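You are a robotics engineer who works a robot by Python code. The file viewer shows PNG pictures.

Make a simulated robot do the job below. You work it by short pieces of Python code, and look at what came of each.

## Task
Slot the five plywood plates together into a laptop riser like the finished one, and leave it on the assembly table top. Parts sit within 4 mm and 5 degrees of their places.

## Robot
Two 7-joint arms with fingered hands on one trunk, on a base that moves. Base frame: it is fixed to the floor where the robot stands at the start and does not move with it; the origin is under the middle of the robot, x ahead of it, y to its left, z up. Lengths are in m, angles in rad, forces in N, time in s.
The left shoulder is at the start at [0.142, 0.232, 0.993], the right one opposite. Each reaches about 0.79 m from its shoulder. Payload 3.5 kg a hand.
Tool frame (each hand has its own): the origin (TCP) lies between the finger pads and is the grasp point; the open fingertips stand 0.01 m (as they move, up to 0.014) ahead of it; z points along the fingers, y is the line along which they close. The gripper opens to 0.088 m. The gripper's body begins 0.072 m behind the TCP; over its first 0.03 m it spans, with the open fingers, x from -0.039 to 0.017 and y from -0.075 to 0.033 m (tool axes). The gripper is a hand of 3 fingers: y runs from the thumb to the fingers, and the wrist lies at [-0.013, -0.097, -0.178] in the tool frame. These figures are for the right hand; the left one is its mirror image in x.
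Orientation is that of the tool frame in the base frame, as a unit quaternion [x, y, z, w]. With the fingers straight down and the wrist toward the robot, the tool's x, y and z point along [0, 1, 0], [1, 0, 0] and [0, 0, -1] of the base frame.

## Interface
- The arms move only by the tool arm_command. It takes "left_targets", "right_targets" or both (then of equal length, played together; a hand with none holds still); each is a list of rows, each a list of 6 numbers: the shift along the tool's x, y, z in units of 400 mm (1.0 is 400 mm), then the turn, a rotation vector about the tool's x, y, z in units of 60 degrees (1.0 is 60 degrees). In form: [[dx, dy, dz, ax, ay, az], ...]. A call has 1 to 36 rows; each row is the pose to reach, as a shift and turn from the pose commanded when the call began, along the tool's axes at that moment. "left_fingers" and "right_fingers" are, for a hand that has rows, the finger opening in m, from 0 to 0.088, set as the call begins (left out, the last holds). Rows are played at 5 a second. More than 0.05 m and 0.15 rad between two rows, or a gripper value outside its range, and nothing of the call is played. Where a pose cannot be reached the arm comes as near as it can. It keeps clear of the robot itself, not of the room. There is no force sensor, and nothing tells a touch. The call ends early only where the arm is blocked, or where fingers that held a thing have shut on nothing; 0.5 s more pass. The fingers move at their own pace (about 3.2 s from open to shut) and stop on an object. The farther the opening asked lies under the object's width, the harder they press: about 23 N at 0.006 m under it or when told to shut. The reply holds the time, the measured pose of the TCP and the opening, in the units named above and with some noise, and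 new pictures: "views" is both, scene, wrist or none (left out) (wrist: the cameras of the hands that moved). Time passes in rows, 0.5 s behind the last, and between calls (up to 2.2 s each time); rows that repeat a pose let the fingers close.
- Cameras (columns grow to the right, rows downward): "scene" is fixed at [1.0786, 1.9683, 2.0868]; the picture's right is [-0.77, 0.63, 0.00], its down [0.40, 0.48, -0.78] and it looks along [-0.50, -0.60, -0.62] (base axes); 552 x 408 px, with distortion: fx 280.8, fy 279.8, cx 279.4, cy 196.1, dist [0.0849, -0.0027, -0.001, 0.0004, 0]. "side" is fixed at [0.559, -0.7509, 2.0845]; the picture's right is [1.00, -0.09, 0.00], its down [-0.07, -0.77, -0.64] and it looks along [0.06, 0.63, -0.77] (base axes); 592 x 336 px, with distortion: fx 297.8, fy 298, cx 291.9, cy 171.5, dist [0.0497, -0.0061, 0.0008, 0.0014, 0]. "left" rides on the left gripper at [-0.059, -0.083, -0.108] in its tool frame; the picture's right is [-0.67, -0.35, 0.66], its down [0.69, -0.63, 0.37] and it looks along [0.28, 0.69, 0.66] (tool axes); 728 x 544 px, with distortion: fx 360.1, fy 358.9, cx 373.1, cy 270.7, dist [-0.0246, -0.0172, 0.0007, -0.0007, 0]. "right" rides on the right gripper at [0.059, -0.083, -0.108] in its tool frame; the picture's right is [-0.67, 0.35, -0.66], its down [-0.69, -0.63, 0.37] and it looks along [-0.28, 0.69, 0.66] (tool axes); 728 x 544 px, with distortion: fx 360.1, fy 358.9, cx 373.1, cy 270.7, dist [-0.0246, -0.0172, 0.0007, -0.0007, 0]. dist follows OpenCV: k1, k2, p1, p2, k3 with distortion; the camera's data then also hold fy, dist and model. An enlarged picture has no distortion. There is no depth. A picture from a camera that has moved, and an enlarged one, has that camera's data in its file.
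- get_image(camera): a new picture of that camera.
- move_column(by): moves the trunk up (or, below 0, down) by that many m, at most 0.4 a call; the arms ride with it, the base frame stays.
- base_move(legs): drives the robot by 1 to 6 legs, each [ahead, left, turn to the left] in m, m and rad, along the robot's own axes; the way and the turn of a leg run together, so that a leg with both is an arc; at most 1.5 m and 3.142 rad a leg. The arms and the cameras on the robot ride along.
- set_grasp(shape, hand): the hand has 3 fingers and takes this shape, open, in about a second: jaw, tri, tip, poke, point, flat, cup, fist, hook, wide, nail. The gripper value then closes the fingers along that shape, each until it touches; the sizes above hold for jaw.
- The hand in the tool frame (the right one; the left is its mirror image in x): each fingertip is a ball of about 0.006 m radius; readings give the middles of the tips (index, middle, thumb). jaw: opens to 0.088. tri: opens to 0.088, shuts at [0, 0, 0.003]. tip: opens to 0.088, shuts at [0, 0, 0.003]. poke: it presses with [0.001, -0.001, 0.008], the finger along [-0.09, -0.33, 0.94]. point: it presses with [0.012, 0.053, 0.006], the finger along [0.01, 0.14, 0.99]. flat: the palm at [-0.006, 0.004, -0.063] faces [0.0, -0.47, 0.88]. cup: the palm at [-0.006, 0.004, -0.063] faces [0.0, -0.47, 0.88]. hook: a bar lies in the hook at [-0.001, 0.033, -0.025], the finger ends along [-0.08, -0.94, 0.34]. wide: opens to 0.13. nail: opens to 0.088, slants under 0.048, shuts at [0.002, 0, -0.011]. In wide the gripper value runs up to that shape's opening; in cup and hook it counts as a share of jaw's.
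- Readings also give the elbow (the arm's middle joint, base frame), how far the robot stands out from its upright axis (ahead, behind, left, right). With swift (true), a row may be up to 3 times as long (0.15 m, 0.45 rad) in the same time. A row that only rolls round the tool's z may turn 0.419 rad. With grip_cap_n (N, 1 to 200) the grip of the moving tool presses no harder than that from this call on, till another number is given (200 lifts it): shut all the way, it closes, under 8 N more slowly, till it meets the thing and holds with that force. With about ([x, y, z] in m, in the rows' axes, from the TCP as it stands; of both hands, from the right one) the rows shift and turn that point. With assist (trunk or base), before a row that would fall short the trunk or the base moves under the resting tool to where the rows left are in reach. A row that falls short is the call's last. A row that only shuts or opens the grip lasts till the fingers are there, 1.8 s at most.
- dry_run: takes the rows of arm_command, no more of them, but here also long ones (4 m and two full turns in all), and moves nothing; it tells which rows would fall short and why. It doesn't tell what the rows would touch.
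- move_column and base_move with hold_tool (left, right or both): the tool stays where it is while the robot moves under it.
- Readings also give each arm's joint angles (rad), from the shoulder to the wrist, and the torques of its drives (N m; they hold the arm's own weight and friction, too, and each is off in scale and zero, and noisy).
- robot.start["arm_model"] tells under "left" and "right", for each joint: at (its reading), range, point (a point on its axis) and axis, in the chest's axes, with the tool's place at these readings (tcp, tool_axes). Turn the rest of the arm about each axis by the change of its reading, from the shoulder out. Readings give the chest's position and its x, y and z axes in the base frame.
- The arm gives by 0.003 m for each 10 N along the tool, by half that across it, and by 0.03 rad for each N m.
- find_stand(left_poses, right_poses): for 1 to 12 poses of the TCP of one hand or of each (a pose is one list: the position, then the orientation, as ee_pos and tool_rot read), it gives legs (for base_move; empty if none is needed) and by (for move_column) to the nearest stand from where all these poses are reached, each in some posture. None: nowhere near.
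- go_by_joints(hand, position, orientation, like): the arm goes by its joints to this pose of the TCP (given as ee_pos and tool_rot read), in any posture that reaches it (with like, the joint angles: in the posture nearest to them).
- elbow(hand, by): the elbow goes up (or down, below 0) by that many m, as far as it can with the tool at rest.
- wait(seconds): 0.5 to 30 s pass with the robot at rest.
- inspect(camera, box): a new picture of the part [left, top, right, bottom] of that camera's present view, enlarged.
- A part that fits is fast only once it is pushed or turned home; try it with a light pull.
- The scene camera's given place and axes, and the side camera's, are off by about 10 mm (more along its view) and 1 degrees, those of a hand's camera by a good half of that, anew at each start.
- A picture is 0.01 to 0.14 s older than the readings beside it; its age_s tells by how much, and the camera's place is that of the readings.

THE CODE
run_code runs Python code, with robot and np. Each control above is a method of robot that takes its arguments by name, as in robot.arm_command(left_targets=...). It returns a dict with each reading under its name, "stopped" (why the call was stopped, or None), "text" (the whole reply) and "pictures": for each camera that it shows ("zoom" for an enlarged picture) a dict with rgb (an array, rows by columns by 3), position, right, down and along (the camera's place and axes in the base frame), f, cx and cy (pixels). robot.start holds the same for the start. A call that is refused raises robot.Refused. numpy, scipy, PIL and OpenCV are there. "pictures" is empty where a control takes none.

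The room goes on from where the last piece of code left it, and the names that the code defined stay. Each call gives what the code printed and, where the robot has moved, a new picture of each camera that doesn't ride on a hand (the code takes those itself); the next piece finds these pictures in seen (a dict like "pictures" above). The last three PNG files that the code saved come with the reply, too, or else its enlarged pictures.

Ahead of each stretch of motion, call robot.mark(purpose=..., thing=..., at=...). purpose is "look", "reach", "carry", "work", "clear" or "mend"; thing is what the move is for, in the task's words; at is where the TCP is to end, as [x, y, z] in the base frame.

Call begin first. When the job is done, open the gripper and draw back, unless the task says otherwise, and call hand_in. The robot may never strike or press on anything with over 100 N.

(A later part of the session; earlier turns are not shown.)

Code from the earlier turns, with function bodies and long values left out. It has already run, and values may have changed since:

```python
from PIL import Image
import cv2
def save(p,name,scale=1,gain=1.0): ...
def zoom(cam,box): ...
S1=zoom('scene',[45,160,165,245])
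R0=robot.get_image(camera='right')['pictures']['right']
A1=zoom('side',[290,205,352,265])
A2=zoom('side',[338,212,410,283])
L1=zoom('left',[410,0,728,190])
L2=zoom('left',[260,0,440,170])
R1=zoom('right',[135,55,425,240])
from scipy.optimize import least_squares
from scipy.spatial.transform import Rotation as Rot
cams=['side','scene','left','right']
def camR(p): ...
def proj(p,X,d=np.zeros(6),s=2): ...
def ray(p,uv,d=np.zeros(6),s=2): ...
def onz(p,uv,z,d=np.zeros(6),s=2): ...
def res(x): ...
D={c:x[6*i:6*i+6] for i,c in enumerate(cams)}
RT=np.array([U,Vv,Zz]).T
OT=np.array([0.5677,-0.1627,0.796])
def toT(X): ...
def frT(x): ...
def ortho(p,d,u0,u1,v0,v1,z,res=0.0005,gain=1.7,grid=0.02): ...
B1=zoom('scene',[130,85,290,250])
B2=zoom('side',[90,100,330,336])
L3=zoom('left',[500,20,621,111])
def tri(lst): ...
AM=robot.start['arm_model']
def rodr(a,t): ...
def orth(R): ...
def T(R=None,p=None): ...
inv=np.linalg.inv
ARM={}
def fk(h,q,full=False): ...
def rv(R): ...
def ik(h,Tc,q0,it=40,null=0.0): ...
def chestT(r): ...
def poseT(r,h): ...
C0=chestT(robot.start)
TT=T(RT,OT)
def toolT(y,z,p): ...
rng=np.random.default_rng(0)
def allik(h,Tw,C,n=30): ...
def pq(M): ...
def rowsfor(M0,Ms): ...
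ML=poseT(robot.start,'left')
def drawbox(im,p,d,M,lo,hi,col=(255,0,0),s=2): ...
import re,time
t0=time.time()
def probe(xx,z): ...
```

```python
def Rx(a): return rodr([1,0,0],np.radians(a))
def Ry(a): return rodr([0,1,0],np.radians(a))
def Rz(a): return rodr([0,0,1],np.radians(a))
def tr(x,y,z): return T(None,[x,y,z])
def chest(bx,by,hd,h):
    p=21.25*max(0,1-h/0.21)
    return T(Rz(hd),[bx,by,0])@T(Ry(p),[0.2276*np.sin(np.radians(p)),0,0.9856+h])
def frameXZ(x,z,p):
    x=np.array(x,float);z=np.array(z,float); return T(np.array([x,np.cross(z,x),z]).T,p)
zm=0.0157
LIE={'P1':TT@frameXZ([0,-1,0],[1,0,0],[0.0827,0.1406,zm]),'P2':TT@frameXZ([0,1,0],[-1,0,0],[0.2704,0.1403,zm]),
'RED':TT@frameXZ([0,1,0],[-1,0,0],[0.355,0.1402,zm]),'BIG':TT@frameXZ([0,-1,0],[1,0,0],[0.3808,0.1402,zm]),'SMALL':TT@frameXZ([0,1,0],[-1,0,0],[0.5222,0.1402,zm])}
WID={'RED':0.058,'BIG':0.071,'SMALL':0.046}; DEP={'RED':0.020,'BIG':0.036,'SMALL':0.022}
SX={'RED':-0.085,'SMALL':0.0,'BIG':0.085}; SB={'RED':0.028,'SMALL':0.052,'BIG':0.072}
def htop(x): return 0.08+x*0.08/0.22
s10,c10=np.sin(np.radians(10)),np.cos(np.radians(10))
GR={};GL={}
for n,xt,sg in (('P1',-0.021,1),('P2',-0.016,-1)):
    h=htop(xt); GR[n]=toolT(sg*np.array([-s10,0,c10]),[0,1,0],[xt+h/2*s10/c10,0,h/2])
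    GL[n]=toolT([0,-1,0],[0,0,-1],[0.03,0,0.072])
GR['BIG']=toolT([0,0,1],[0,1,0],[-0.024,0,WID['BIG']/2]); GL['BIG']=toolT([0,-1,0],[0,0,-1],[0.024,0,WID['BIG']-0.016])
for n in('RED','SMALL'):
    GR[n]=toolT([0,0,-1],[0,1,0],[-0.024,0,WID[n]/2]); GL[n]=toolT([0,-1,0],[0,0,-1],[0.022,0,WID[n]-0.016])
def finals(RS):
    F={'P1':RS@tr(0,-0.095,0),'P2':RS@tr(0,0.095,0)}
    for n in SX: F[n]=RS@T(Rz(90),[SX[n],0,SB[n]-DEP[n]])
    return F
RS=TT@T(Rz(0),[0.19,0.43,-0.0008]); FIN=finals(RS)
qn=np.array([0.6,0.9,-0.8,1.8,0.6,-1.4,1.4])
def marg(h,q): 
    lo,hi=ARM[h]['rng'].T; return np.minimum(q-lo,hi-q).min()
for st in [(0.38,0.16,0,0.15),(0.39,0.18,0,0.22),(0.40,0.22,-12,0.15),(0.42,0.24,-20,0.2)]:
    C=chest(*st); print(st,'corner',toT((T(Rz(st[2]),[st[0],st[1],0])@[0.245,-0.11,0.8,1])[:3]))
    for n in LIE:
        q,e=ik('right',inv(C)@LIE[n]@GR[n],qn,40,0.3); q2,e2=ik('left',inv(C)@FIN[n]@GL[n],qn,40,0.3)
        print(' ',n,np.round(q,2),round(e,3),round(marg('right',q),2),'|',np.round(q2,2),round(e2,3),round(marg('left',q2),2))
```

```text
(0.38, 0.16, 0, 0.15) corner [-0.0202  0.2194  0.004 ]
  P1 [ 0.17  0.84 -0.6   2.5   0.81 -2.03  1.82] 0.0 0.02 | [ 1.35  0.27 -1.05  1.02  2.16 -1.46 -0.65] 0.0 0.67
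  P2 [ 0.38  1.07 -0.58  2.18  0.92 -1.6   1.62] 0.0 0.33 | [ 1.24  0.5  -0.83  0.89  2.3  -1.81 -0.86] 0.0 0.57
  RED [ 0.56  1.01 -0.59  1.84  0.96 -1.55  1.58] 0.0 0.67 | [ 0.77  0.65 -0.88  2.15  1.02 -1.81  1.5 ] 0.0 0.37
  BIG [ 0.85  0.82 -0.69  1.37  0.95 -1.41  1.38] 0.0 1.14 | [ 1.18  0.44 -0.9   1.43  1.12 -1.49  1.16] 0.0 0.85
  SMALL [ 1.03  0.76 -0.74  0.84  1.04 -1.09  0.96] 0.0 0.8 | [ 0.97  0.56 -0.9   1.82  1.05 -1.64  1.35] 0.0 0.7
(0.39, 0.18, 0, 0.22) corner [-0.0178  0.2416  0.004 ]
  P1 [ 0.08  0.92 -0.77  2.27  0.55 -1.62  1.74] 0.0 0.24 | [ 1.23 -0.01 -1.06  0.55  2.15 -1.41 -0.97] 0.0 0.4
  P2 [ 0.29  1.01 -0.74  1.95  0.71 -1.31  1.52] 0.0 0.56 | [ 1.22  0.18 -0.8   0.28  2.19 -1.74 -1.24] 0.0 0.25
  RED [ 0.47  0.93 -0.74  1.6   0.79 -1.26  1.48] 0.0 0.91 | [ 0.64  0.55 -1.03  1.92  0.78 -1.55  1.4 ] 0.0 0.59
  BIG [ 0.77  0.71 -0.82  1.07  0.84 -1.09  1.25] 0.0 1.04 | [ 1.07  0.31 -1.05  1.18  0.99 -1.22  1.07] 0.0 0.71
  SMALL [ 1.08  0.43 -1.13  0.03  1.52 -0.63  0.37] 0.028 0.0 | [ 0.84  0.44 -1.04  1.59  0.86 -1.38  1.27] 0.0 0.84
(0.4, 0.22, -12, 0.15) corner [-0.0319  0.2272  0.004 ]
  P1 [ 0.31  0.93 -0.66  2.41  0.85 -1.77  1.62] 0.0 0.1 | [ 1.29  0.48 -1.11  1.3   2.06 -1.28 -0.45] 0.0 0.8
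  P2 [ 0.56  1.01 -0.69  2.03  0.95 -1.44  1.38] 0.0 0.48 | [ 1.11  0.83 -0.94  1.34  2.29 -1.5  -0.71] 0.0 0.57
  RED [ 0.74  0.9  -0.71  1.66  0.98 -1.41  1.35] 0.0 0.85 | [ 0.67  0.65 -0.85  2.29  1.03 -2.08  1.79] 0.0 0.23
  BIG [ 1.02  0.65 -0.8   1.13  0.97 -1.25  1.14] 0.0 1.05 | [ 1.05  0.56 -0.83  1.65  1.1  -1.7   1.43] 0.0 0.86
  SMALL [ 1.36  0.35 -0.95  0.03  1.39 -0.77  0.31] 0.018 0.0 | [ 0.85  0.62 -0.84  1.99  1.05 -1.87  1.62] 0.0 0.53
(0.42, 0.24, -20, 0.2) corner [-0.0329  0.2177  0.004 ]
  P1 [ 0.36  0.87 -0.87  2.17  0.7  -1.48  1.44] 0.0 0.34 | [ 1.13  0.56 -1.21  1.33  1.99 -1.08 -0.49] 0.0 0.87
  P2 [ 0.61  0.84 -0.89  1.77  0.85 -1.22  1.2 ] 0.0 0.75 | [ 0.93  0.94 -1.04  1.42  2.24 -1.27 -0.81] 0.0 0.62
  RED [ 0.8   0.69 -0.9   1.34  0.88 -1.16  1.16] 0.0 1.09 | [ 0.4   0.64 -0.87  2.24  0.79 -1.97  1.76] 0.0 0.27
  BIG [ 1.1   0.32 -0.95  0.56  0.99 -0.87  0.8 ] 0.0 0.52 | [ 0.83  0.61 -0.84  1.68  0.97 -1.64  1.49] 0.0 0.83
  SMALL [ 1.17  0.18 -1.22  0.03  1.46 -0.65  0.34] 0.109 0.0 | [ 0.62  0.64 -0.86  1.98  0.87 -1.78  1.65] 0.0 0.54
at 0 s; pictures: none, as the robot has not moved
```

```python
from scipy.optimize import minimize
ST=(0.39,0.19,-5,0.17); C=chest(*ST)
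QP={n:ik('right',inv(C)@LIE[n]@GR[n],qn,40,0.3)[0] for n in LIE}
QF={n:ik('left',inv(C)@FIN[n]@GL[n],qn,40,0.3)[0] for n in LIE}
for n in LIE: print(n,np.round(QP[n],2),np.round(QF[n],2))
def outline(n):
    w=0.0048;c=0.0015
    if n in('P1','P2'):
        P=[(-0.11,0),(0.11,0),(0.11,0.12)]
        for k in('BIG','SMALL','RED'):
            x=SX[k]; P+=[(x+w+c,htop(x+w+c)),(x+w,htop(x+w)-c),(x+w,SB[k]),(x-w,SB[k]),(x-w,htop(x-w)-c),(x-w-c,htop(x-w-c))]
        P.append((-0.11,0.04))
    else:
        P=[(-0.13,0)]
        for x in(-0.095,0.095): P+=[(x-w-c,0),(x-w,c),(x-w,DEP[n]),(x+w,DEP[n]),(x+w,c),(x+w+c,0)]
        P+=[(0.13,0),(0.13,WID[n]),(-0.13,WID[n])]
    return np.array(P)
def verts(n):
    o=outline(n); return np.array([[x,y,z] for y in(-0.0045,0.0045) for x,z in o])
def ap(M,P): return np.asarray(P)@M[:3,:3].T+M[:3,3]
def ang(A,B): return np.linalg.norm(Rot.from_matrix(A[:3,:3].T@B[:3,:3]).as_rotvec())
def search(n,seed):
    rg=np.random.default_rng(seed); vt=verts(n); rel=inv(GR[n])@GL[n]
    def f(x):
        qr,ql=x[:7],x[7:]
        Mr,Pr,_=fk('right',qr,True); Ml,Pl,_=fk('left',ql,True)
        d=inv(Mr@rel)@Ml; F=Mr@inv(GR[n]); vc=ap(F,vt); vw=ap(C,vc)
        out=[100*d[:3,3],30*rv(d[:3,:3]),0.3*(qr-QP[n]),0.3*(ql-QF[n]),[0.5*ang(C@Mr,LIE[n]@GR[n]),0.5*ang(C@Ml,FIN[n]@GL[n])]]
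        for h,q in(('right',qr),('left',ql)):
            lo,hi=ARM[h]['rng'].T; out.append(5*np.maximum(0,0.5-np.minimum(q-lo,hi-q)))
            out.append([5*max(0,q[5]+0.6),3*max(0,-2.2-q[5]),0.7*(q[2]+0.8)])
        out.append([30*max(0,0.95-vw[:,2].min()),30*max(0,0.2-vc[:,0].min()),30*max(0,0.98-ap(C,Pl[5])[2]),30*max(0,0.98-ap(C,Pr[5])[2]),30*max(0,0.22-Pl[5][0]),30*max(0,0.22-Pr[5][0])])
        return np.concatenate(out)
    s=least_squares(f,np.r_[QP[n],QF[n]]+rg.normal(0,0.4,14),max_nfev=60)
    M=inv(TT)@C@fk('right',s.x[:7])
    print(n,round(s.cost,2),'p',np.round(M[:3,3],3),'y',np.round(M[:3,1],2),'z',np.round(M[:3,2],2),np.round(s.x[:7],2),np.round(s.x[7:],2),np.degrees(s.fun[20:22]*2).round())
for n in LIE:
    for sd in range(3): search(n,sd)
```

```text
P1 [ 0.2   0.91 -0.68  2.4   0.74 -1.8   1.71] [ 1.28  0.3  -1.1   1.06  2.12 -1.35 -0.64]
P2 [ 0.42  1.03 -0.67  2.06  0.87 -1.45  1.48] [ 1.14  0.59 -0.9   1.02  2.28 -1.66 -0.85]
RED [ 0.61  0.94 -0.69  1.7   0.91 -1.41  1.45] [ 0.68  0.63 -0.91  2.15  0.93 -1.83  1.57]
BIG [ 0.89  0.72 -0.78  1.19  0.92 -1.25  1.24] [ 1.09  0.46 -0.91  1.46  1.06 -1.5   1.24]
SMALL [ 1.18  0.51 -0.8   0.31  1.13 -0.83  0.56] [ 0.87  0.56 -0.91  1.83  0.98 -1.65  1.43]
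P1 1.0 p [0.211 0.319 0.238] y [-0.33  0.41  0.85] z [ 0.65  0.75 -0.11] [ 0.76  1.09 -1.12  2.03 -1.64 -0.77  2.5 ] [ 1.52  0.1  -0.42  0.79  2.38 -2.2  -0.89] [105.  45.]
P1 1.0 p [0.211 0.319 0.238] y [-0.33  0.41  0.85] z [ 0.65  0.75 -0.11] [ 0.76  1.09 -1.12  2.03 -1.64 -0.77  2.5 ] [ 1.52  0.1  -0.42  0.79  2.38 -2.2  -0.89] [105.  45.]
P1 1.35 p [0.044 0.478 0.459] y [0.55 0.75 0.38] z [ 0.    0.45 -0.89] [ 1.7   0.53 -0.65  2.02  1.64 -1.72  1.7 ] [ 1.56  0.81 -1.22  1.12 -2.   -2.22 -0.3 ] [54. 75.]
P2 0.44 p [0.351 0.323 0.231] y [ 0.76 -0.27 -0.59] z [-0.12  0.83 -0.54] [ 1.13  0.83 -0.71  1.5   1.63 -1.42  2.3 ] [ 1.28  0.4  -0.75  1.13  1.96 -0.73 -1.04] [72. 50.]
P2 0.44 p [0.351 0.323 0.231] y [ 0.76 -0.27 -0.59] z [-0.12  0.83 -0.54] [ 1.13  0.83 -0.71  1.5   1.63 -1.42  2.3 ] [ 1.28  0.4  -0.75  1.13  1.96 -0.73 -1.04] [72. 50.]
P2 0.44 p [0.351 0.323 0.231] y [ 0.76 -0.27 -0.59] z [-0.12  0.83 -0.54] [ 1.13  0.83 -0.71  1.5   1.63 -1.42  2.3 ] [ 1.28  0.4  -0.75  1.13  1.96 -0.73 -1.04] [72. 50.]
RED 0.34 p [0.235 0.317 0.207] y [ 0.74  0.17 -0.65] z [-0.67  0.25 -0.7 ] [ 1.26  0.75 -0.82  1.44  2.19 -1.97  1.82] [ 0.94  0.35 -0.98  2.02  0.14 -1.61  1.31] [46. 50.]
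RED 0.34 p [0.235 0.317 0.207] y [ 0.74  0.17 -0.65] z [-0.67  0.25 -0.7 ] [ 1.26  0.75 -0.82  1.44  2.19 -1.97  1.82] [ 0.94  0.35 -0.98  2.02  0.14 -1.61  1.31] [46. 50.]
RED 0.34 p [0.235 0.317 0.207] y [ 0.74  0.17 -0.65] z [-0.67  0.25 -0.7 ] [ 1.26  0.75 -0.82  1.44  2.19 -1.97  1.82] [ 0.94  0.35 -0.98  2.02  0.14 -1.61  1.31] [46. 50.]
BIG 1.28 p [-0.042  0.659  0.539] y [0.63 0.74 0.24] z [-0.53  0.63 -0.57] [ 1.92  0.11 -0.7   1.37  1.51 -1.09  1.7 ] [ 1.27  1.44 -0.9   1.33 -2.07 -2.22  0.42] [ 78. 103.]
BIG 1.28 p [-0.042  0.659  0.539] y [0.63 0.74 0.24] z [-0.53  0.63 -0.57] [ 1.92  0.11 -0.7   1.37  1.51 -1.09  1.7 ] [ 1.27  1.44 -0.9   1.33 -2.07 -2.22  0.42] [ 78. 103.]
BIG 1.28 p [-0.042  0.659  0.539] y [0.63 0.74 0.24] z [-0.53  0.63 -0.57] [ 1.92  0.11 -0.7   1.37  1.51 -1.09  1.7 ] [ 1.27  1.44 -0.9   1.33 -2.07 -2.22  0.42] [ 78. 103.]
SMALL 0.35 p [0.285 0.436 0.202] y [ 0.73  0.26 -0.63] z [-0.67  0.15 -0.72] [ 1.56  0.23 -0.78  0.53  1.98 -1.93  1.34] [ 0.9   0.57 -0.9   1.92  0.06 -1.38  1.35] [45. 51.]
SMALL 0.35 p [0.285 0.436 0.202] y [ 0.73  0.26 -0.63] z [-0.67  0.15 -0.72] [ 1.56  0.23 -0.78  0.53  1.98 -1.93  1.34] [ 0.9   0.57 -0.9   1.92  0.06 -1.38  1.35] [45. 51.]
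SMALL 0.35 p [0.285 0.436 0.202] y [ 0.73  0.26 -0.63] z [-0.67  0.15 -0.72] [ 1.56  0.23 -0.78  0.53  1.98 -1.93  1.34] [ 0.9   0.57 -0.9   1.92  0.06 -1.38  1.35] [45. 51.]
at 0 s; pictures: none, as the robot has not moved
```

```python
PICK={'P1':'left','P2':'right','RED':'right','BIG':'right','SMALL':'right'}
other={'left':'right','right':'left'}
GP=dict(GR); GF=dict(GL)
GF['P1']=toolT([0,1,0],[0,0,-1],[0.032,0,0.073])
GP['BIG']=toolT([0,0,1],[0,1,0],[0.024,0,WID['BIG']/2]); GF['BIG']=toolT([0,1,0],[0,0,-1],[-0.022,0,WID['BIG']-0.016])
def finals(RS):
    F={'P1':RS@tr(0,-0.095,0),'P2':RS@tr(0,0.095,0)}
    for n in SX: F[n]=RS@T(Rz(-90 if n=='BIG' else 90),[SX[n],0,SB[n]-DEP[n]])
    return F
def search(n,seed):
    a=PICK[n];b=other[a]
    rg=np.random.default_rng(seed); vt=verts(n); rel=inv(GP[n])@GF[n]
    def f(x):
        qr,ql=x[:7],x[7:]
        Mr,Pr,_=fk(a,qr,True); Ml,Pl,_=fk(b,ql,True)
        d=inv(Mr@rel)@Ml; F=Mr@inv(GP[n]); vc=ap(F,vt); vw=ap(C,vc)
        out=[100*d[:3,3],30*rv(d[:3,:3]),0.3*(qr-QP[n]),0.3*(ql-QF[n]),[0.5*ang(C@Mr,LIE[n]@GP[n]),0.5*ang(C@Ml,FIN[n]@GF[n])]]
        for h,q in((a,qr),(b,ql)):
            lo,hi=ARM[h]['rng'].T; out.append(5*np.maximum(0,0.5-np.minimum(q-lo,hi-q)))
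            out.append([5*max(0,q[5]+0.6),3*max(0,-2.2-q[5]),0.7*(q[2]+0.8)])
        out.append([30*max(0,0.95-vw[:,2].min()),30*max(0,0.2-vc[:,0].min()),30*max(0,0.98-ap(C,Pl[5])[2]),30*max(0,0.98-ap(C,Pr[5])[2]),30*max(0,0.22-Pl[5][0]),30*max(0,0.22-Pr[5][0])])
        return np.concatenate(out)
    s=least_squares(f,np.r_[QP[n],QF[n]]+rg.normal(0,0.2,14),max_nfev=60)
    M=inv(TT)@C@fk(a,s.x[:7])
    print(n,round(s.cost,2),'p',np.round(M[:3,3],3),'y',np.round(M[:3,1],2),'z',np.round(M[:3,2],2),np.round(s.x[:7],2),np.round(s.x[7:],2),np.degrees(s.fun[20:22]*2).round())
RS=TT@T(Rz(-3.8),[0.19,0.43,-0.0008]); FIN=finals(RS)
ST=(0.395,0.18,-4,0.14); C=chest(*ST)
QP={n:ik(PICK[n],inv(C)@LIE[n]@GP[n],qn,40,0.3)[0] for n in LIE}
QF={n:ik(other[PICK[n]],inv(C)@FIN[n]@GF[n],qn,40,0.3)[0] for n in LIE}
for n in LIE: print(n,np.round(QP[n],2),np.round(QF[n],2))
for n in LIE: search(n,0)
H1=zoom('side',[226,138,280,176]); save(H1,'a.png',2,2)
H2=zoom('side',[208,214,262,252]); save(H2,'b.png',2,2)
H3=zoom('scene',[148,95,188,135]); save(H3,'c.png',2,2)
```

```text
P1 [ 1.24 -0.22 -1.33  1.41  1.09 -2.12  2.36] [ 1.13  0.89 -1.04  1.81  1.7  -1.1   0.14]
P2 [ 0.43  1.08 -0.58  2.2   0.96 -1.59  1.57] [ 1.21  0.63 -0.86  1.1   2.34 -1.77 -0.79]
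RED [ 0.61  1.01 -0.6   1.86  0.99 -1.55  1.54] [ 0.75  0.7  -0.85  2.25  1.06 -1.88  1.54]
BIG [ 0.83  0.92 -0.68  1.43  1.02 -1.35  1.28] [ 1.15  0.5  -0.87  1.57  1.15 -1.59  1.23]
SMALL [ 1.08  0.74 -0.75  0.86  1.06 -1.11  0.92] [ 0.94  0.61 -0.87  1.93  1.09 -1.72  1.4 ]
P1 0.53 p [0.288 0.381 0.23 ] y [0.42 0.1  0.9 ] z [ 0.69  0.61 -0.39] [ 1.2   0.09 -1.13  1.5  -0.04 -2.21  1.95] [ 1.58  0.67 -0.91  1.    2.22 -1.85  0.99] [70. 58.]
P2 0.47 p [0.358 0.325 0.232] y [ 0.75 -0.27 -0.6 ] z [-0.11  0.85 -0.52] [ 1.21  0.9  -0.69  1.58  1.68 -1.47  2.42] [ 1.39  0.44 -0.74  1.17  1.96 -0.8  -0.94] [74. 50.]
RED 0.35 p [0.248 0.288 0.209] y [ 0.73  0.14 -0.66] z [-0.67  0.29 -0.68] [ 1.31  0.91 -0.79  1.56  2.31 -1.98  1.91] [ 1.1   0.31 -0.96  2.02  0.28 -1.69  1.3 ] [47. 49.]
BIG 0.37 p [0.282 0.375 0.217] y [0.5  0.28 0.82] z [ 0.84  0.06 -0.54] [ 0.89  0.43 -0.89  2.01 -0.09 -1.75  1.51] [ 1.62  0.35 -0.78  0.86  2.04 -2.11  1.43] [60. 37.]
SMALL 0.34 p [0.293 0.442 0.204] y [ 0.72  0.24 -0.64] z [-0.69  0.18 -0.7 ] [ 1.61  0.3  -0.77  0.66  2.06 -2.01  1.52] [ 1.02  0.66 -0.86  1.99  0.24 -1.4   1.3 ] [46. 50.]
at 0 s; pictures: a.png, b.png, c.png
```

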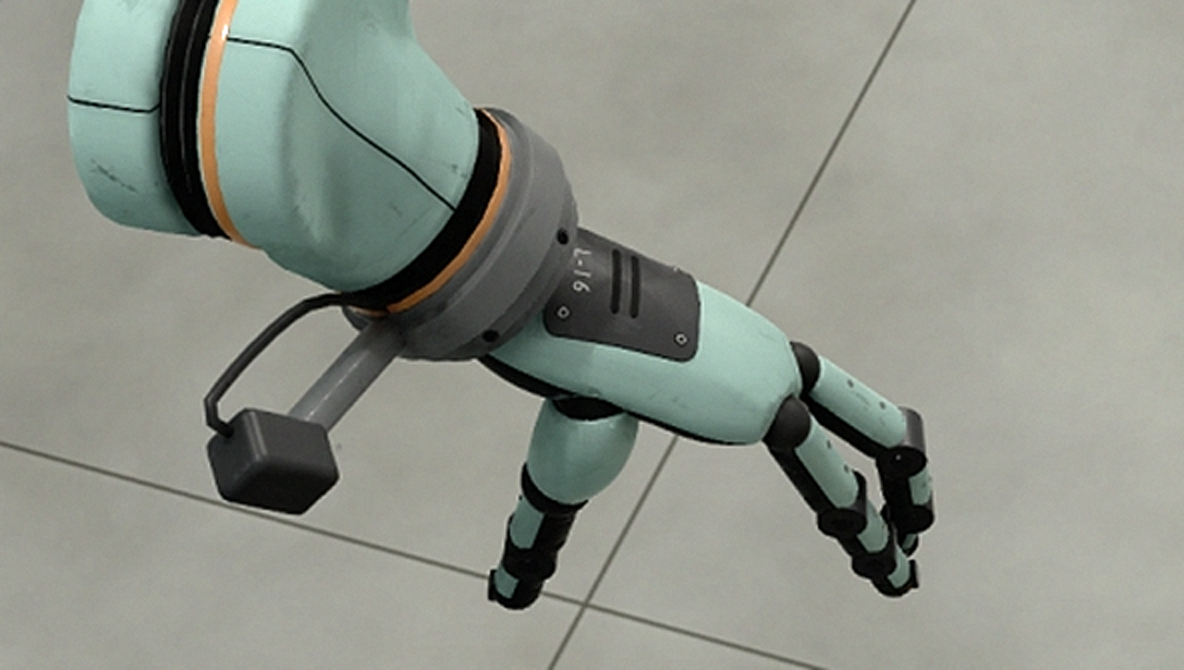

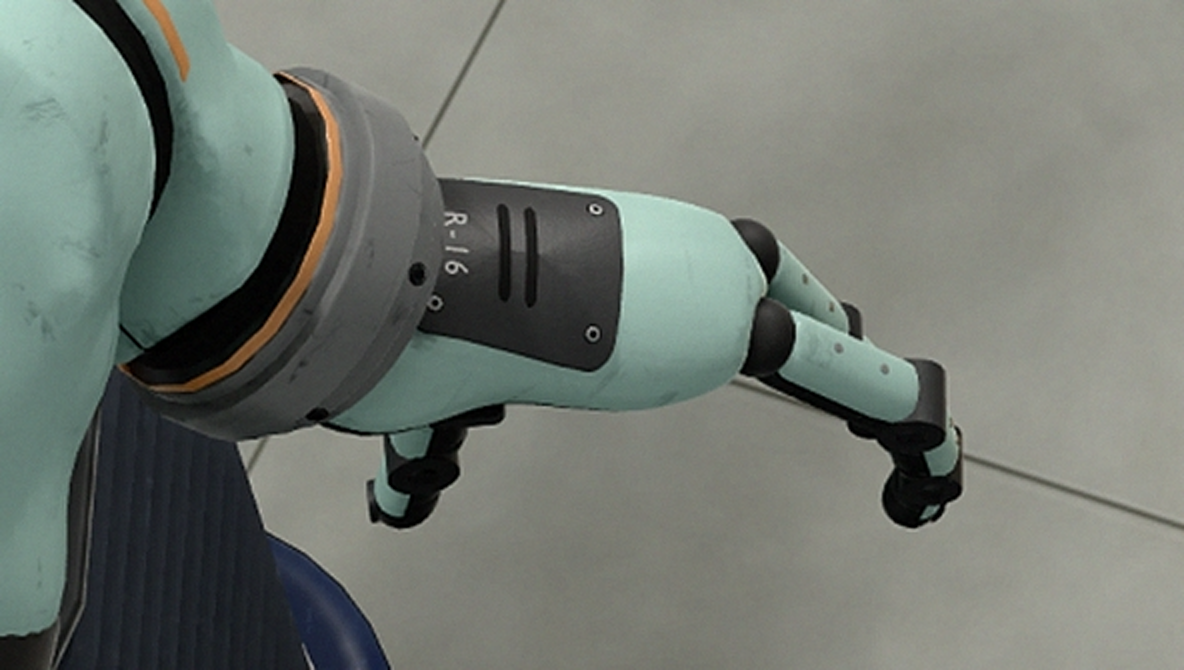

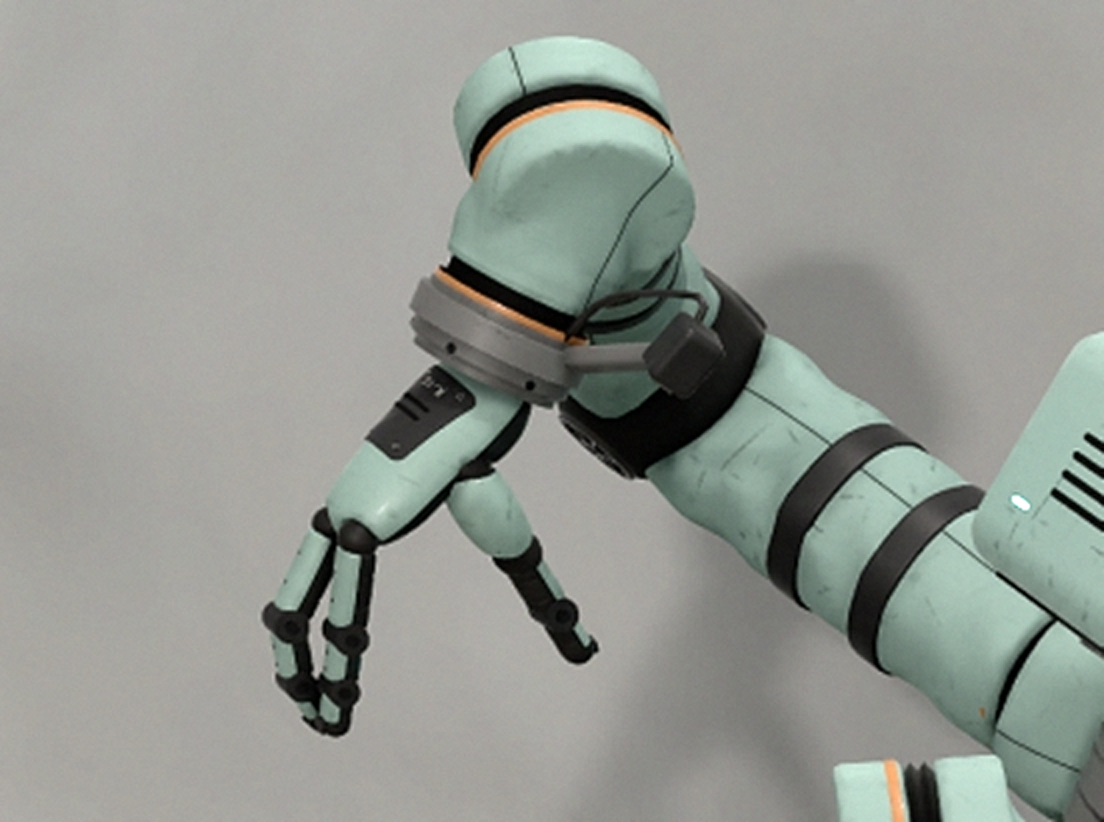

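```python
def inpoly(o,P):
    x,z=P[:,0][:,None],P[:,1][:,None]; a=o[None];b=np.roll(o,-1,0)[None]
    c=((a[...,1]>z)!=(b[...,1]>z))&(x<(b[...,0]-a[...,0])*(z-a[...,1])/(b[...,1]-a[...,1]+1e-12)+a[...,0])
    return c.sum(1)%2==1
_E={}
def samples(n,step=0.003):
    if n in _E: return _E[n]
    o=outline(n); N=len(o); S=[]; t=0.0045
    nr=[]
    for i in range(N):
        d=o[(i+1)%N]-o[i]; d=d/np.linalg.norm(d); nr.append(np.array([d[1],0,-d[0]]))
    for i in range(N):
        a,b=o[i],o[(i+1)%N]; L=np.linalg.norm(b-a); d=(b-a)/L
        if L>0.005:
            k=max(2,int(L/step))
            for s in np.linspace(0.002,L-0.002,k):
                for sg in(-1,1):
                    p=a+d*s; S.append(np.r_[p[0],sg*t,p[1],d[0],0,d[1],0,sg,0,nr[i]])
            if np.linalg.norm(a-o[i-1])>0.005:
                for y in(-0.002,0.002): S.append(np.r_[a[0],y,a[1],0,1,0,nr[i-1],nr[i]])
    _E[n]=np.array(S); return _E[n]
def campos(p,d): return np.array(p['position'])+orth(camR(p))@d[:3]
def occl(X,c,poses,caps=()):
    oc=np.zeros(len(X),bool)
    for n,M in poses.items():
        Mi=inv(M); x=ap(Mi,X); cc=ap(Mi,c); w=cc-x; L=np.linalg.norm(w,axis=1); o=outline(n)
        for y in(-0.0044,-0.0022,0,0.0022,0.0044):
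            t=(y-x[:,1])/(w[:,1]+1e-12); ok=(t*L>0.0008)&(t<1)
            q=x+w*t[:,None]; oc|=ok&inpoly(o,q[:,[0,2]])
    w=c-X; L=np.linalg.norm(w,axis=1); w=w/L[:,None]
    for a,b,r in caps:
        for s in np.linspace(0,1,max(2,int(np.linalg.norm(b-a)/r*2))):
            P=a+(b-a)*s; t=np.clip(((P-X)*w).sum(1),0,L-0.02); oc|=np.linalg.norm(X+w*t[:,None]-P,axis=1)<r
    return oc
def handcaps(h,M,w,tips=None):
    sx=1 if h=='right' else -1; y=w/2+0.006
    v=lambda x,y,z: ap(M,np.array([sx*x,y,z])); k=w/0.088
    cs=[(v(.005,y,.002),v(.011,.034+.018*k,-.024),.008),(v(-.009,y,.003),v(-.015,.036+.018*k,-.024),.008),
        (v(.011,.034+.018*k,-.024),v(.007,.022,-.058),.009),(v(-.015,.036+.018*k,-.024),v(-.014,.024,-.058),.009),
        (v(0,-y,.002),v(0,-.026-.012*k,-.035),.009),(v(0,-.026-.012*k,-.04),v(.002,-.018,-.075),.014),
        (v(-.005,.012,-.07),v(-.01,-.03,-.10),.022),(v(-.013,-.055,-.125),v(-.013,-.097,-.178),.04)]
    return cs
def armcaps(r):
    cs=[]
    for h in('left','right'):
        M=poseT(r,h); cs+=handcaps(h,M,r[h+'_grip_width'])
        cs.append((ap(M,np.array([0,-.097,-.178])),np.array(r[h+'_elbow']),0.05))
    return cs
def vis(p,d,n,poses,caps=()):
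    S=samples(n); M=poses[n]; c=campos(p,d); w=ap(inv(M),c)-S[:,:3]; dist=np.linalg.norm(w,axis=1); w/=dist[:,None]
    f1=(w*S[:,6:9]).sum(1); f2=(w*S[:,9:12]).sum(1)
    S=S[(f1>0.03)|(f2>0.03)]; X=ap(M,S[:,:3])
    q=(X-c)@orth(camR(p)); ok=(q[:,2]>0.03)&(np.hypot(q[:,0],q[:,1])<1.4*q[:,2])
    uv=proj(p,X,d,1); H,W=p['rgb'].shape[:2]
    ok&=(uv[:,0]>4)&(uv[:,0]<W-5)&(uv[:,1]>4)&(uv[:,1]<H-5)
    S=S[ok];X=X[ok]
    return S[~occl(X,c,poses,caps)] if len(S) else S
def match(p,d,n,poses,W,caps=()):
    S=vis(p,d,n,poses,caps)
    if len(S)==0: return None
    M=poses[n]; X=ap(M,S[:,:3]); uv=proj(p,X,d,1); t=proj(p,ap(M,S[:,:3]+0.0005*S[:,3:6]),d,1)-uv
    t/=np.linalg.norm(t,axis=1)[:,None]; nn=np.stack([-t[:,1],t[:,0]],1)
    ss=np.arange(-W-1,W+1.01,0.5)
    if '_f' not in p: p['_f']=cv2.GaussianBlur(p['rgb'].astype(np.float32),(0,0),0.7)
    pr=0
    for k in(-1.5,0,1.5):
        g=(uv[:,None]+nn[:,None]*ss[None,:,None]+k*t[:,None]).astype(np.float32)
        pr=pr+cv2.remap(p['_f'],g[...,0],g[...,1],cv2.INTER_LINEAR,borderMode=cv2.BORDER_REPLICATE)/3
    dg=pr[:,2:]-pr[:,:-2]; G=np.sqrt((dg**2).sum(2)+4*(dg[...,0]-dg[...,2])**2); s=ss[1:-1]
    pk=np.zeros_like(G,bool); pk[:,1:-1]=(G[:,1:-1]>=G[:,:-2])&(G[:,1:-1]>G[:,2:])
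    sc=np.where(pk&(G>2.5),np.minimum(G,12)*np.exp(-0.5*(s/(0.6*W))**2),0); i=sc.argmax(1); a=np.arange(len(i)); ok=sc[a,i]>0
    i=np.clip(i,1,len(s)-2); g0,g1,g2=G[a,i-1],G[a,i],G[a,i+1]
    off=s[i]+0.25*(g0-g2)/(g0-2*g1+g2-1e-9)
    if ok.sum()==0: return None
    return S[ok,:3],(uv+nn*off[:,None])[ok],nn[ok]
def dT(x): return T(Rot.from_rotvec(x[3:]).as_matrix(),x[:3])
def overlay(p,d,poses,name=None,s=2,gain=1.7,caps=()):
    im=cv2.resize(np.clip(p['rgb']*gain,0,255).astype(np.uint8),None,fx=s,fy=s,interpolation=cv2.INTER_CUBIC)
    for n in poses:
        S=vis(p,d,n,poses,caps)
        if len(S):
            for q in proj(p,ap(poses[n],S[:,:3]),d,s): cv2.circle(im,(int(q[0]*16),int(q[1]*16)),14,(0,255,255),-1,cv2.LINE_AA,4)
    if name: Image.fromarray(im).save(name)
    return im
PRI={'side':(0.01,0.017),'scene':(0.01,0.017),'left':(0.004,0.008),'right':(0.004,0.008)}
# views: dict(p,cam,caps,names,grp)
def calib(views,Ws=(5,3,2),extra=None):
    global D,LIE
    ns=list(LIE); grps=sorted({v['grp'] for v in views if v['grp']})
    x=np.r_[np.concatenate([D[c] for c in cams]),np.zeros(1+3*len(ns)+6*len(grps))]; L0_=dict(LIE)
    def unpack(x):
        Dd={c:x[6*i:6*i+6] for i,c in enumerate(cams)}
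        P={n:tr(x[25+3*i],x[26+3*i],x[24])@L0_[n]@T(rodr([0,1,0],x[27+3*i])) for i,n in enumerate(ns)}
        G={g:x[40+6*i:46+6*i] for i,g in enumerate(grps)}; G[None]=np.zeros(6)
        return Dd,P,G
    for W in Ws:
        Dd,P,G=unpack(x); ms=[]
        for v in views:
            for n in v['names']:
                m=match(v['p'],Dd[v['cam']]+G[v['grp']],n,{k:P[k] for k in v['names']},W,v['caps'])
                if m: ms.append((v,n,m))
        def f(x):
            Dd,P,G=unpack(x); out=[]
            for v,n,(S,uv,nn) in ms:
                e=((proj(v['p'],ap(P[n],S),Dd[v['cam']]+G[v['grp']],1)-uv)*nn).sum(1)
                out.append(np.sign(e)*np.sqrt(np.log1p((e/0.5)**2))*0.4)
            for c in cams: out+=[Dd[c][:3]/PRI[c][0],Dd[c][3:]/PRI[c][1]]
            for g in grps: out+=[G[g][:3]/0.0004,G[g][3:]/0.001]
            if extra: out.append(extra(Dd))
            return np.concatenate(out)
        s=least_squares(f,x,x_scale=0.001,max_nfev=15); x=s.x
    D,LIE,G=unpack(x); sd=np.sqrt(np.diag(inv(s.jac.T@s.jac)))
    for i,c in enumerate(cams): print(c,np.round(D[c]*1000,1),np.round(sd[6*i:6*i+6]*1000,1))
    for g in grps: print(g,np.round(G[g]*1000,1))
    for n in ns: M=inv(TT)@LIE[n]; print(n,np.round(M[:3,3]*1000,1),np.round(np.degrees(np.arctan2(M[1,0],M[0,0])),2))
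    print('sd',sd[24:28]*1000)
    for v in views:
        e=[((proj(v['p'],ap(LIE[n],m[0]),D[v['cam']]+G[v['grp']],1)-m[1])*m[2]).sum(1) for vv,n,m in ms if vv is v]
        if e: e=np.concatenate(e); print(v['cam'],len(e),round(np.median(np.abs(e)),2),end='; ')
ALL=list(LIE)
VIEWS=[dict(p=p,cam=c,caps=(),names=ALL,grp=g) for p,c,g in [(A1,'side',None),(A2,'side',None),(S1,'scene',None),(L1,'left','L0'),(R1,'right','R0')]]
t0=time.time(); calib(VIEWS); print(time.time()-t0)
overlay(L1,D['left'],LIE,'a.png'); overlay(A2,D['side'],LIE,'b.png')
print(tri([ray(R0,(260,373),D['right'],1),ray(B1,(463,566),D['scene'])]))
print(L1['position'],L2['position'],L3['position'],L1['along'],L3['along'])
```

```text
side [  4.9 -14.3   3.6  -5.6  12.8  -0.4] [4.2 3.3 2.8 1.5 2.5 2.8]
scene [  3.2   1.3 -18.6  12.5   6.2  -5. ] [7.  3.9 4.1 1.1 2.7 2.2]
left [  3.4  -0.9  -3.2  -0.4 -10.3   0.4] [2.7 2.7 2.7 2.5 1.8 2.5]
right [-1.3  0.8  2.6 -2.4 -8.2  8.3] [2.7 2.7 2.7 2.5 1.7 2.5]
L0 [ 0.  -0.  -0.  -0.  -0.2  0. ]
R0 [-0.   0.   0.  -0.  -0.1  0.1]
P1 [ 84.  141.2  17.4] -89.99
P2 [272.2 141.2  17.4] 90.03
RED [357.2 141.1  17.4] 90.05
BIG [383.5 141.1  17.4] -89.94
SMALL [525.4 141.1  17.4] 90.09
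sd [2.6545 2.6717 2.7939 3.4508]
side 1195 0.11; side 1611 0.12; scene 1657 0.13; left 1323 0.26; right 1812 0.14; 2.505680561065674
(array([ 0.4935, -0.265 ,  0.4945]), [np.float64(0.18344322754308587), np.float64(0.18344322754308579)])
[0.4315 0.0911 1.1226] [0.4315 0.0911 1.1226] [0.4315 0.0911 1.1226] [ 0.6939  0.285  -0.6613] [ 0.6939  0.285  -0.6613]
at 0 s; pictures: a.png, b.png
```

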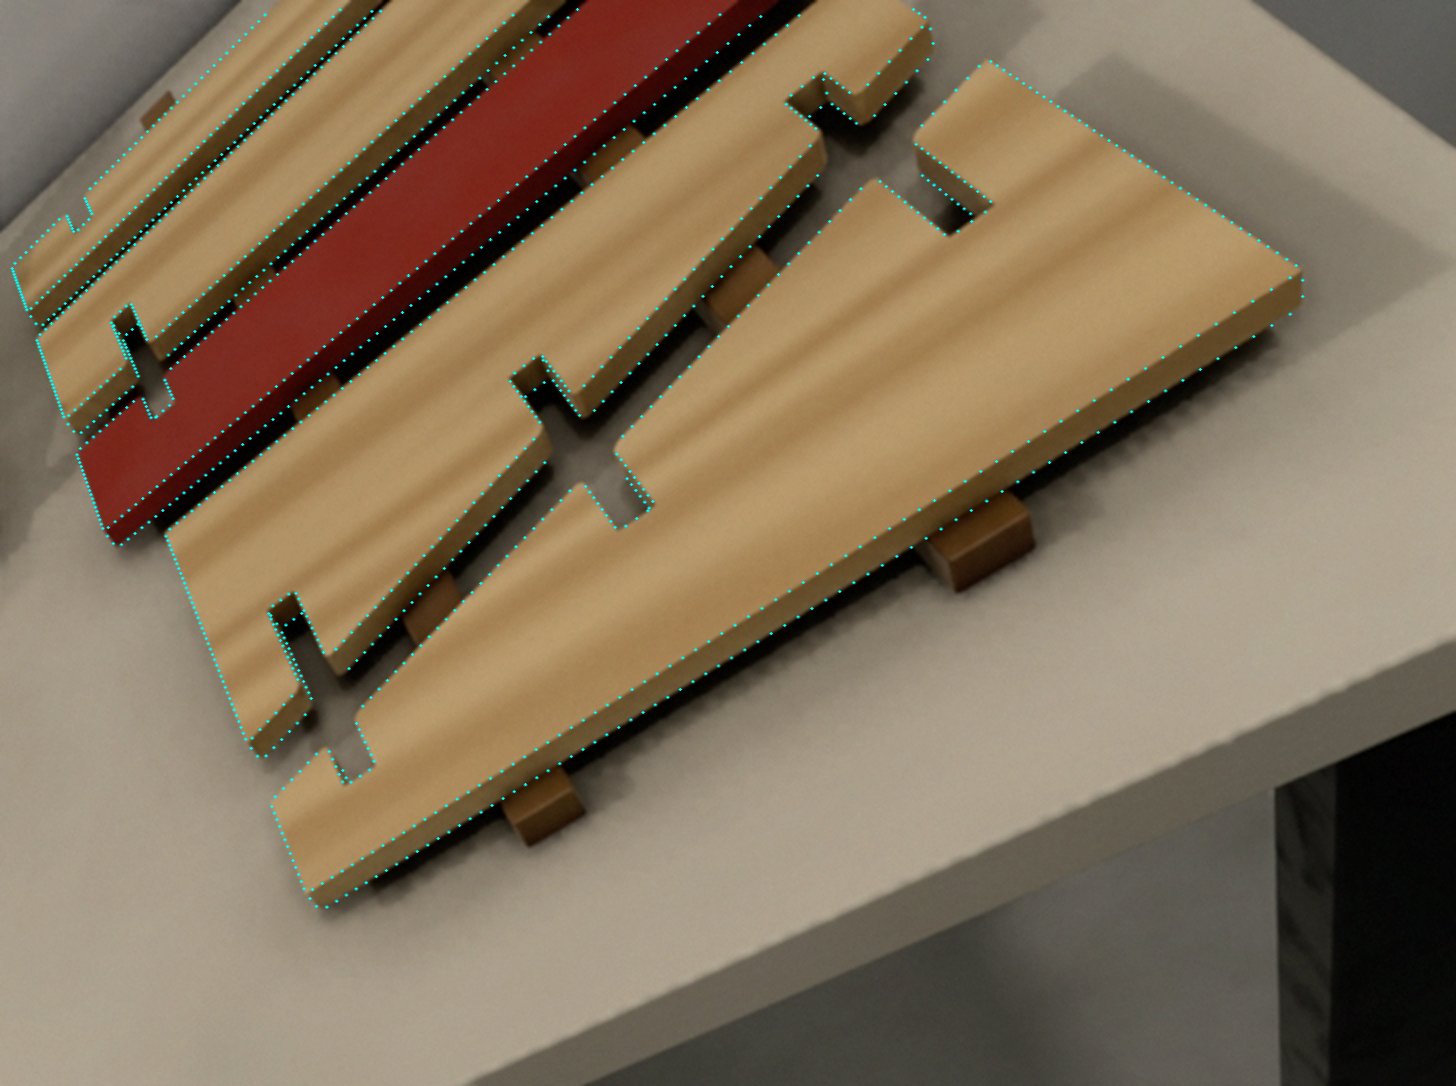

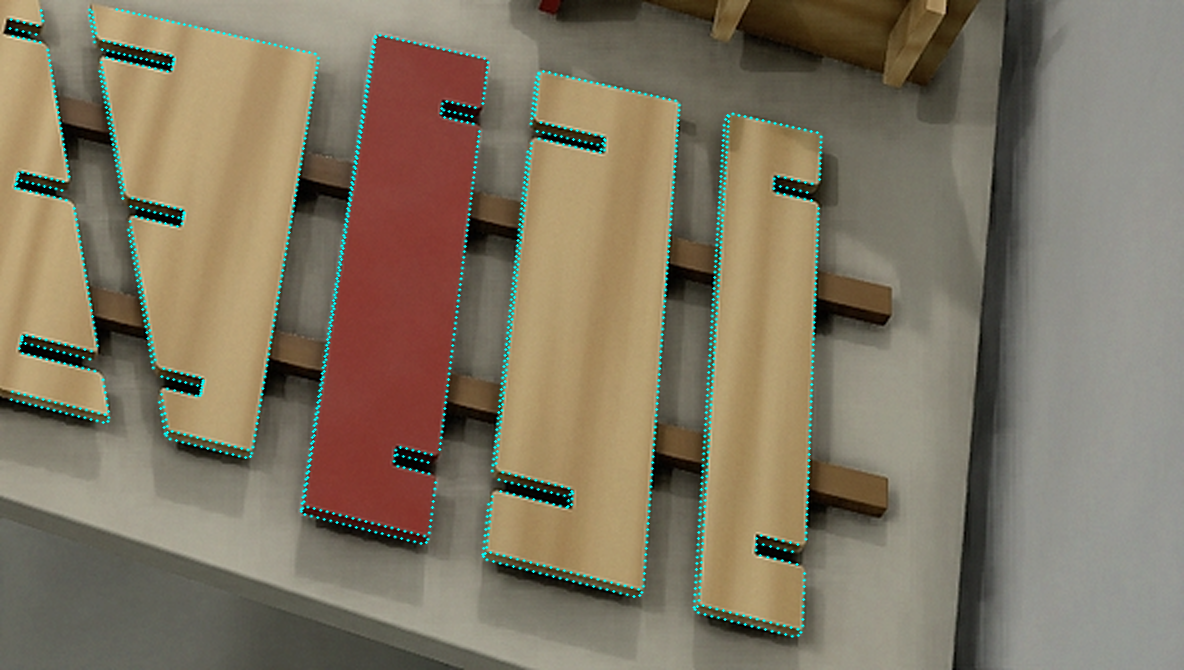

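```python
robot.mark(purpose='reach',thing='first side plate',at=[0.92,0.29,1.15])
r=robot.move_column(by=0.14); print(r['text'])
r=robot.base_move(legs=[[0.06,0.15,0],[0.333,0.046,-0.07]]); print(r['text'])
CUR=r
```

```text
time_s: 2.3
left_ee_pos: [0.5156, 0.1486, 1.1524]
left_tool_rot: [0.707, 0.707, -0.001, -0.001]
left_grip_width: 0.0879
left_shape: jaw
left_fingertips: [[-0.0046, 0.0489, 0.0021], [0.0095, 0.0505, 0.0022], [0.0, -0.0506, 0.0011]]
left_joint angles: [1.962, 1.19, -1.265, 1.908, 1.974, -1.752, 1.724]
left_joint torques: [15.72, 1.95, 6.13, -2.13, -0.22, -0.02, -0.03]
left_elbow: [0.2863, 0.4119, 1.2799]
right_ee_pos: [0.4381, -0.2527, 1.2601]
right_tool_rot: [0.707, 0.707, 0.0, -0.002]
right_grip_width: 0.0879
right_shape: jaw
right_fingertips: [[0.0049, 0.0492, 0.0016], [-0.0088, 0.0491, 0.0032], [-0.0005, -0.0498, 0.0009]]
right_joint angles: [2.058, 1.525, -1.056, 1.927, -2.128, 2.051, -2.916]
right_joint torques: [11.33, 0.32, 4.14, -3.12, -0.18, -0.19, -0.01]
right_elbow: [0.1992, -0.4709, 1.2995]
trunk travel left (down, up): [-0.22, 0.234]
robot x, y, heading: [-0.0003, -0.0032, 0.0]
stands out: [0.58, 0.23, 0.475, 0.539]
chest position: [0.0176, -0.0009, 1.1438]
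chest axes: [[0.989, 0.0, -0.1477], [0.0, 1.0, 0.0003], [0.1477, -0.0003, 0.989]]
time_s: 6.1
left_ee_pos: [0.9235, 0.3006, 1.153]
left_tool_rot: [0.73, 0.684, -0.002, -0.001]
left_grip_width: 0.0879
left_shape: jaw
left_fingertips: [[-0.0046, 0.0489, 0.0021], [0.0095, 0.0505, 0.0022], [0.0, -0.0506, 0.0011]]
left_joint angles: [1.965, 1.194, -1.264, 1.911, 1.977, -1.754, 1.724]
left_joint torques: [16.09, 2.34, 6.12, -2.75, -0.22, -0.01, -0.05]
left_elbow: [0.7049, 0.5774, 1.2817]
right_ee_pos: [0.8193, -0.0963, 1.2613]
right_tool_rot: [0.73, 0.683, -0.002, -0.001]
right_grip_width: 0.0879
right_shape: jaw
right_fingertips: [[0.0049, 0.0492, 0.0016], [-0.0088, 0.0491, 0.0032], [-0.0005, -0.0498, 0.0009]]
right_joint angles: [2.063, 1.524, -1.058, 1.923, -2.129, 2.059, -2.922]
right_joint torques: [11.48, 0.47, 4.27, -2.78, -0.07, -0.16, 0.09]
right_elbow: [0.5673, -0.3035, 1.2956]
trunk travel left (down, up): [-0.221, 0.233]
robot x, y, heading: [0.398, 0.1854, -0.066]
stands out: [0.58, 0.258, 0.476, 0.538]
chest position: [0.417, 0.1844, 1.1429]
chest axes: [[0.9867, -0.0649, -0.1489], [0.0656, 0.9978, 0.0001], [0.1486, -0.0099, 0.9888]]
at 6 s; pictures: scene, side
```

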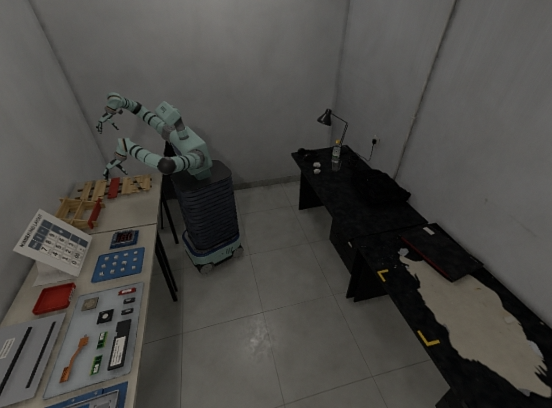

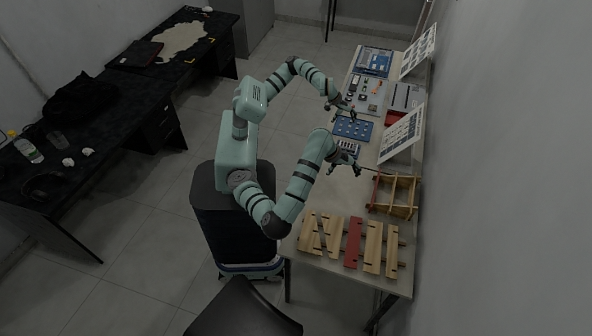

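```python
def pic(c):
    global CUR
    r=robot.get_image(camera=c); return r['pictures'][c]
La=pic('left'); Ra=pic('right')
Image.fromarray(np.hstack([overlay(La,D['left'],LIE,s=1,caps=armcaps(CUR)),overlay(Ra,D['right'],LIE,s=1,caps=armcaps(CUR))])).save('a.png')
print(robot.get_image(camera='left').keys())
C=chestT(CUR)
ZT=LIE['P1'][2,3]-0.0165; print(ZT)
RS=TT@T(Rz(-3.8),[0.19,0.43,ZT-0.796]); FIN=finals(RS)
QP={n:ik(PICK[n],inv(C)@LIE[n]@GP[n],qn,40,0.3)[0] for n in LIE}
QF={n:ik(other[PICK[n]],inv(C)@FIN[n]@GF[n],qn,40,0.3)[0] for n in LIE}
for n in LIE: print(n,np.round(QP[n],2),np.round(QF[n],2))
ML=poseT(CUR,'left'); MR=poseT(CUR,'right')
DOWN=toolT([1,0,0],[0,0,-1],[0,0,0])[:3,:3]
for yaw in (0,15,30):
  for pitch in (55,70):
    # plate pose at hand-over
    F=TT@T(Rz(yaw)@Ry(-pitch)@(inv(TT)@LIE['P1'])[:3,:3],[0.22,0.30,0.15])
    a=F@GP['P1']; b=F@GF['P1']
    qa,ea=ik('left',inv(C)@a,QP['P1'],40,0.3); qb,eb=ik('right',inv(C)@b,QF['P1'],40,0.3)
    g=LIE['P1']@GP['P1']
    print(yaw,pitch,np.round(qa,2),np.round(qb,2),ea<1e-3,eb<1e-3, robot.dry_run(left_targets=rowsfor(ML,[tr(0,0,.06)@g,g,tr(0,0,.06)@g,a]))['text'].split('\n')[0])
TL=zoom('left',[290,215,400,315]); TL2=zoom('left',[370,420,480,520]); TR=zoom('right',[345,205,455,305]); TR2=zoom('right',[240,410,350,510])
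ims=[]
for p,h in((TL,'left'),(TL2,'left'),(TR,'right'),(TR2,'right')):
    im=np.clip(255*(p['rgb']/255.)**0.5*1.3,0,255).astype(np.uint8)
    for X in ap(poseT(CUR,h),CUR[h+'_fingertips']):
        q=proj(p,X,D[h],1)[0]; rr=p['f']*0.006/((X-p['position'])@p['along']); cv2.circle(im,(int(q[0]),int(q[1])),int(rr),(255,255,0),1)
    ims.append(im)
Image.fromarray(np.vstack([np.hstack(ims[:2]),np.hstack(ims[2:])])).save('b.png')
```

```text
dict_keys(['stopped', 'text', 'taken', 'pictures'])
0.7968739066295719
P1 [ 1.27 -0.23 -1.35  1.34  1.04 -2.02  2.3 ] [ 1.13  0.9  -1.06  1.78  1.69 -1.07  0.09]
P2 [ 0.44  1.08 -0.59  2.14  0.91 -1.52  1.54] [ 1.24  0.58 -0.86  1.01  2.31 -1.77 -0.83]
RED [ 0.63  1.   -0.61  1.8   0.96 -1.48  1.5 ] [ 0.76  0.67 -0.86  2.2   1.01 -1.83  1.5 ]
BIG [ 0.86  0.9  -0.69  1.36  0.99 -1.28  1.23] [ 1.18  0.48 -0.88  1.51  1.11 -1.53  1.19]
SMALL [ 1.13  0.7  -0.75  0.71  1.06 -1.01  0.82] [ 0.96  0.59 -0.88  1.88  1.04 -1.67  1.37]
0 55 [ 1.19  0.28 -1.33  1.82  0.06 -1.87  2.26] [ 1.71  0.97 -1.35  1.51  2.31 -1.87  1.78] True True every row is in reach
0 70 [ 1.09  0.26 -1.38  1.75 -0.34 -1.82  2.35] [ 1.72  1.06 -1.33  1.82  2.04 -1.81  2.  ] True True every row is in reach
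15 55 [ 1.09  0.09 -1.22  1.68  0.04 -2.15  2.27] [ 1.7   0.89 -1.32  1.41  2.3  -1.9   1.52] True True every row is in reach
15 70 [ 1.02  0.08 -1.29  1.61 -0.33 -2.07  2.33] [ 1.68  1.04 -1.28  1.77  2.01 -1.75  1.68] True True every row is in reach
30 55 [ 0.99 -0.13 -1.08  1.48 -0.12 -2.3   2.27] [ 1.7   0.82 -1.29  1.34  2.29 -1.92  1.26] True True every row is in reach
30 70 [ 0.95 -0.13 -1.17  1.39 -0.42 -2.23  2.33] [ 1.65  1.01 -1.24  1.71  2.01 -1.7   1.36] True True every row is in reach
at 6 s; pictures: scene, side, a.png, b.png
```

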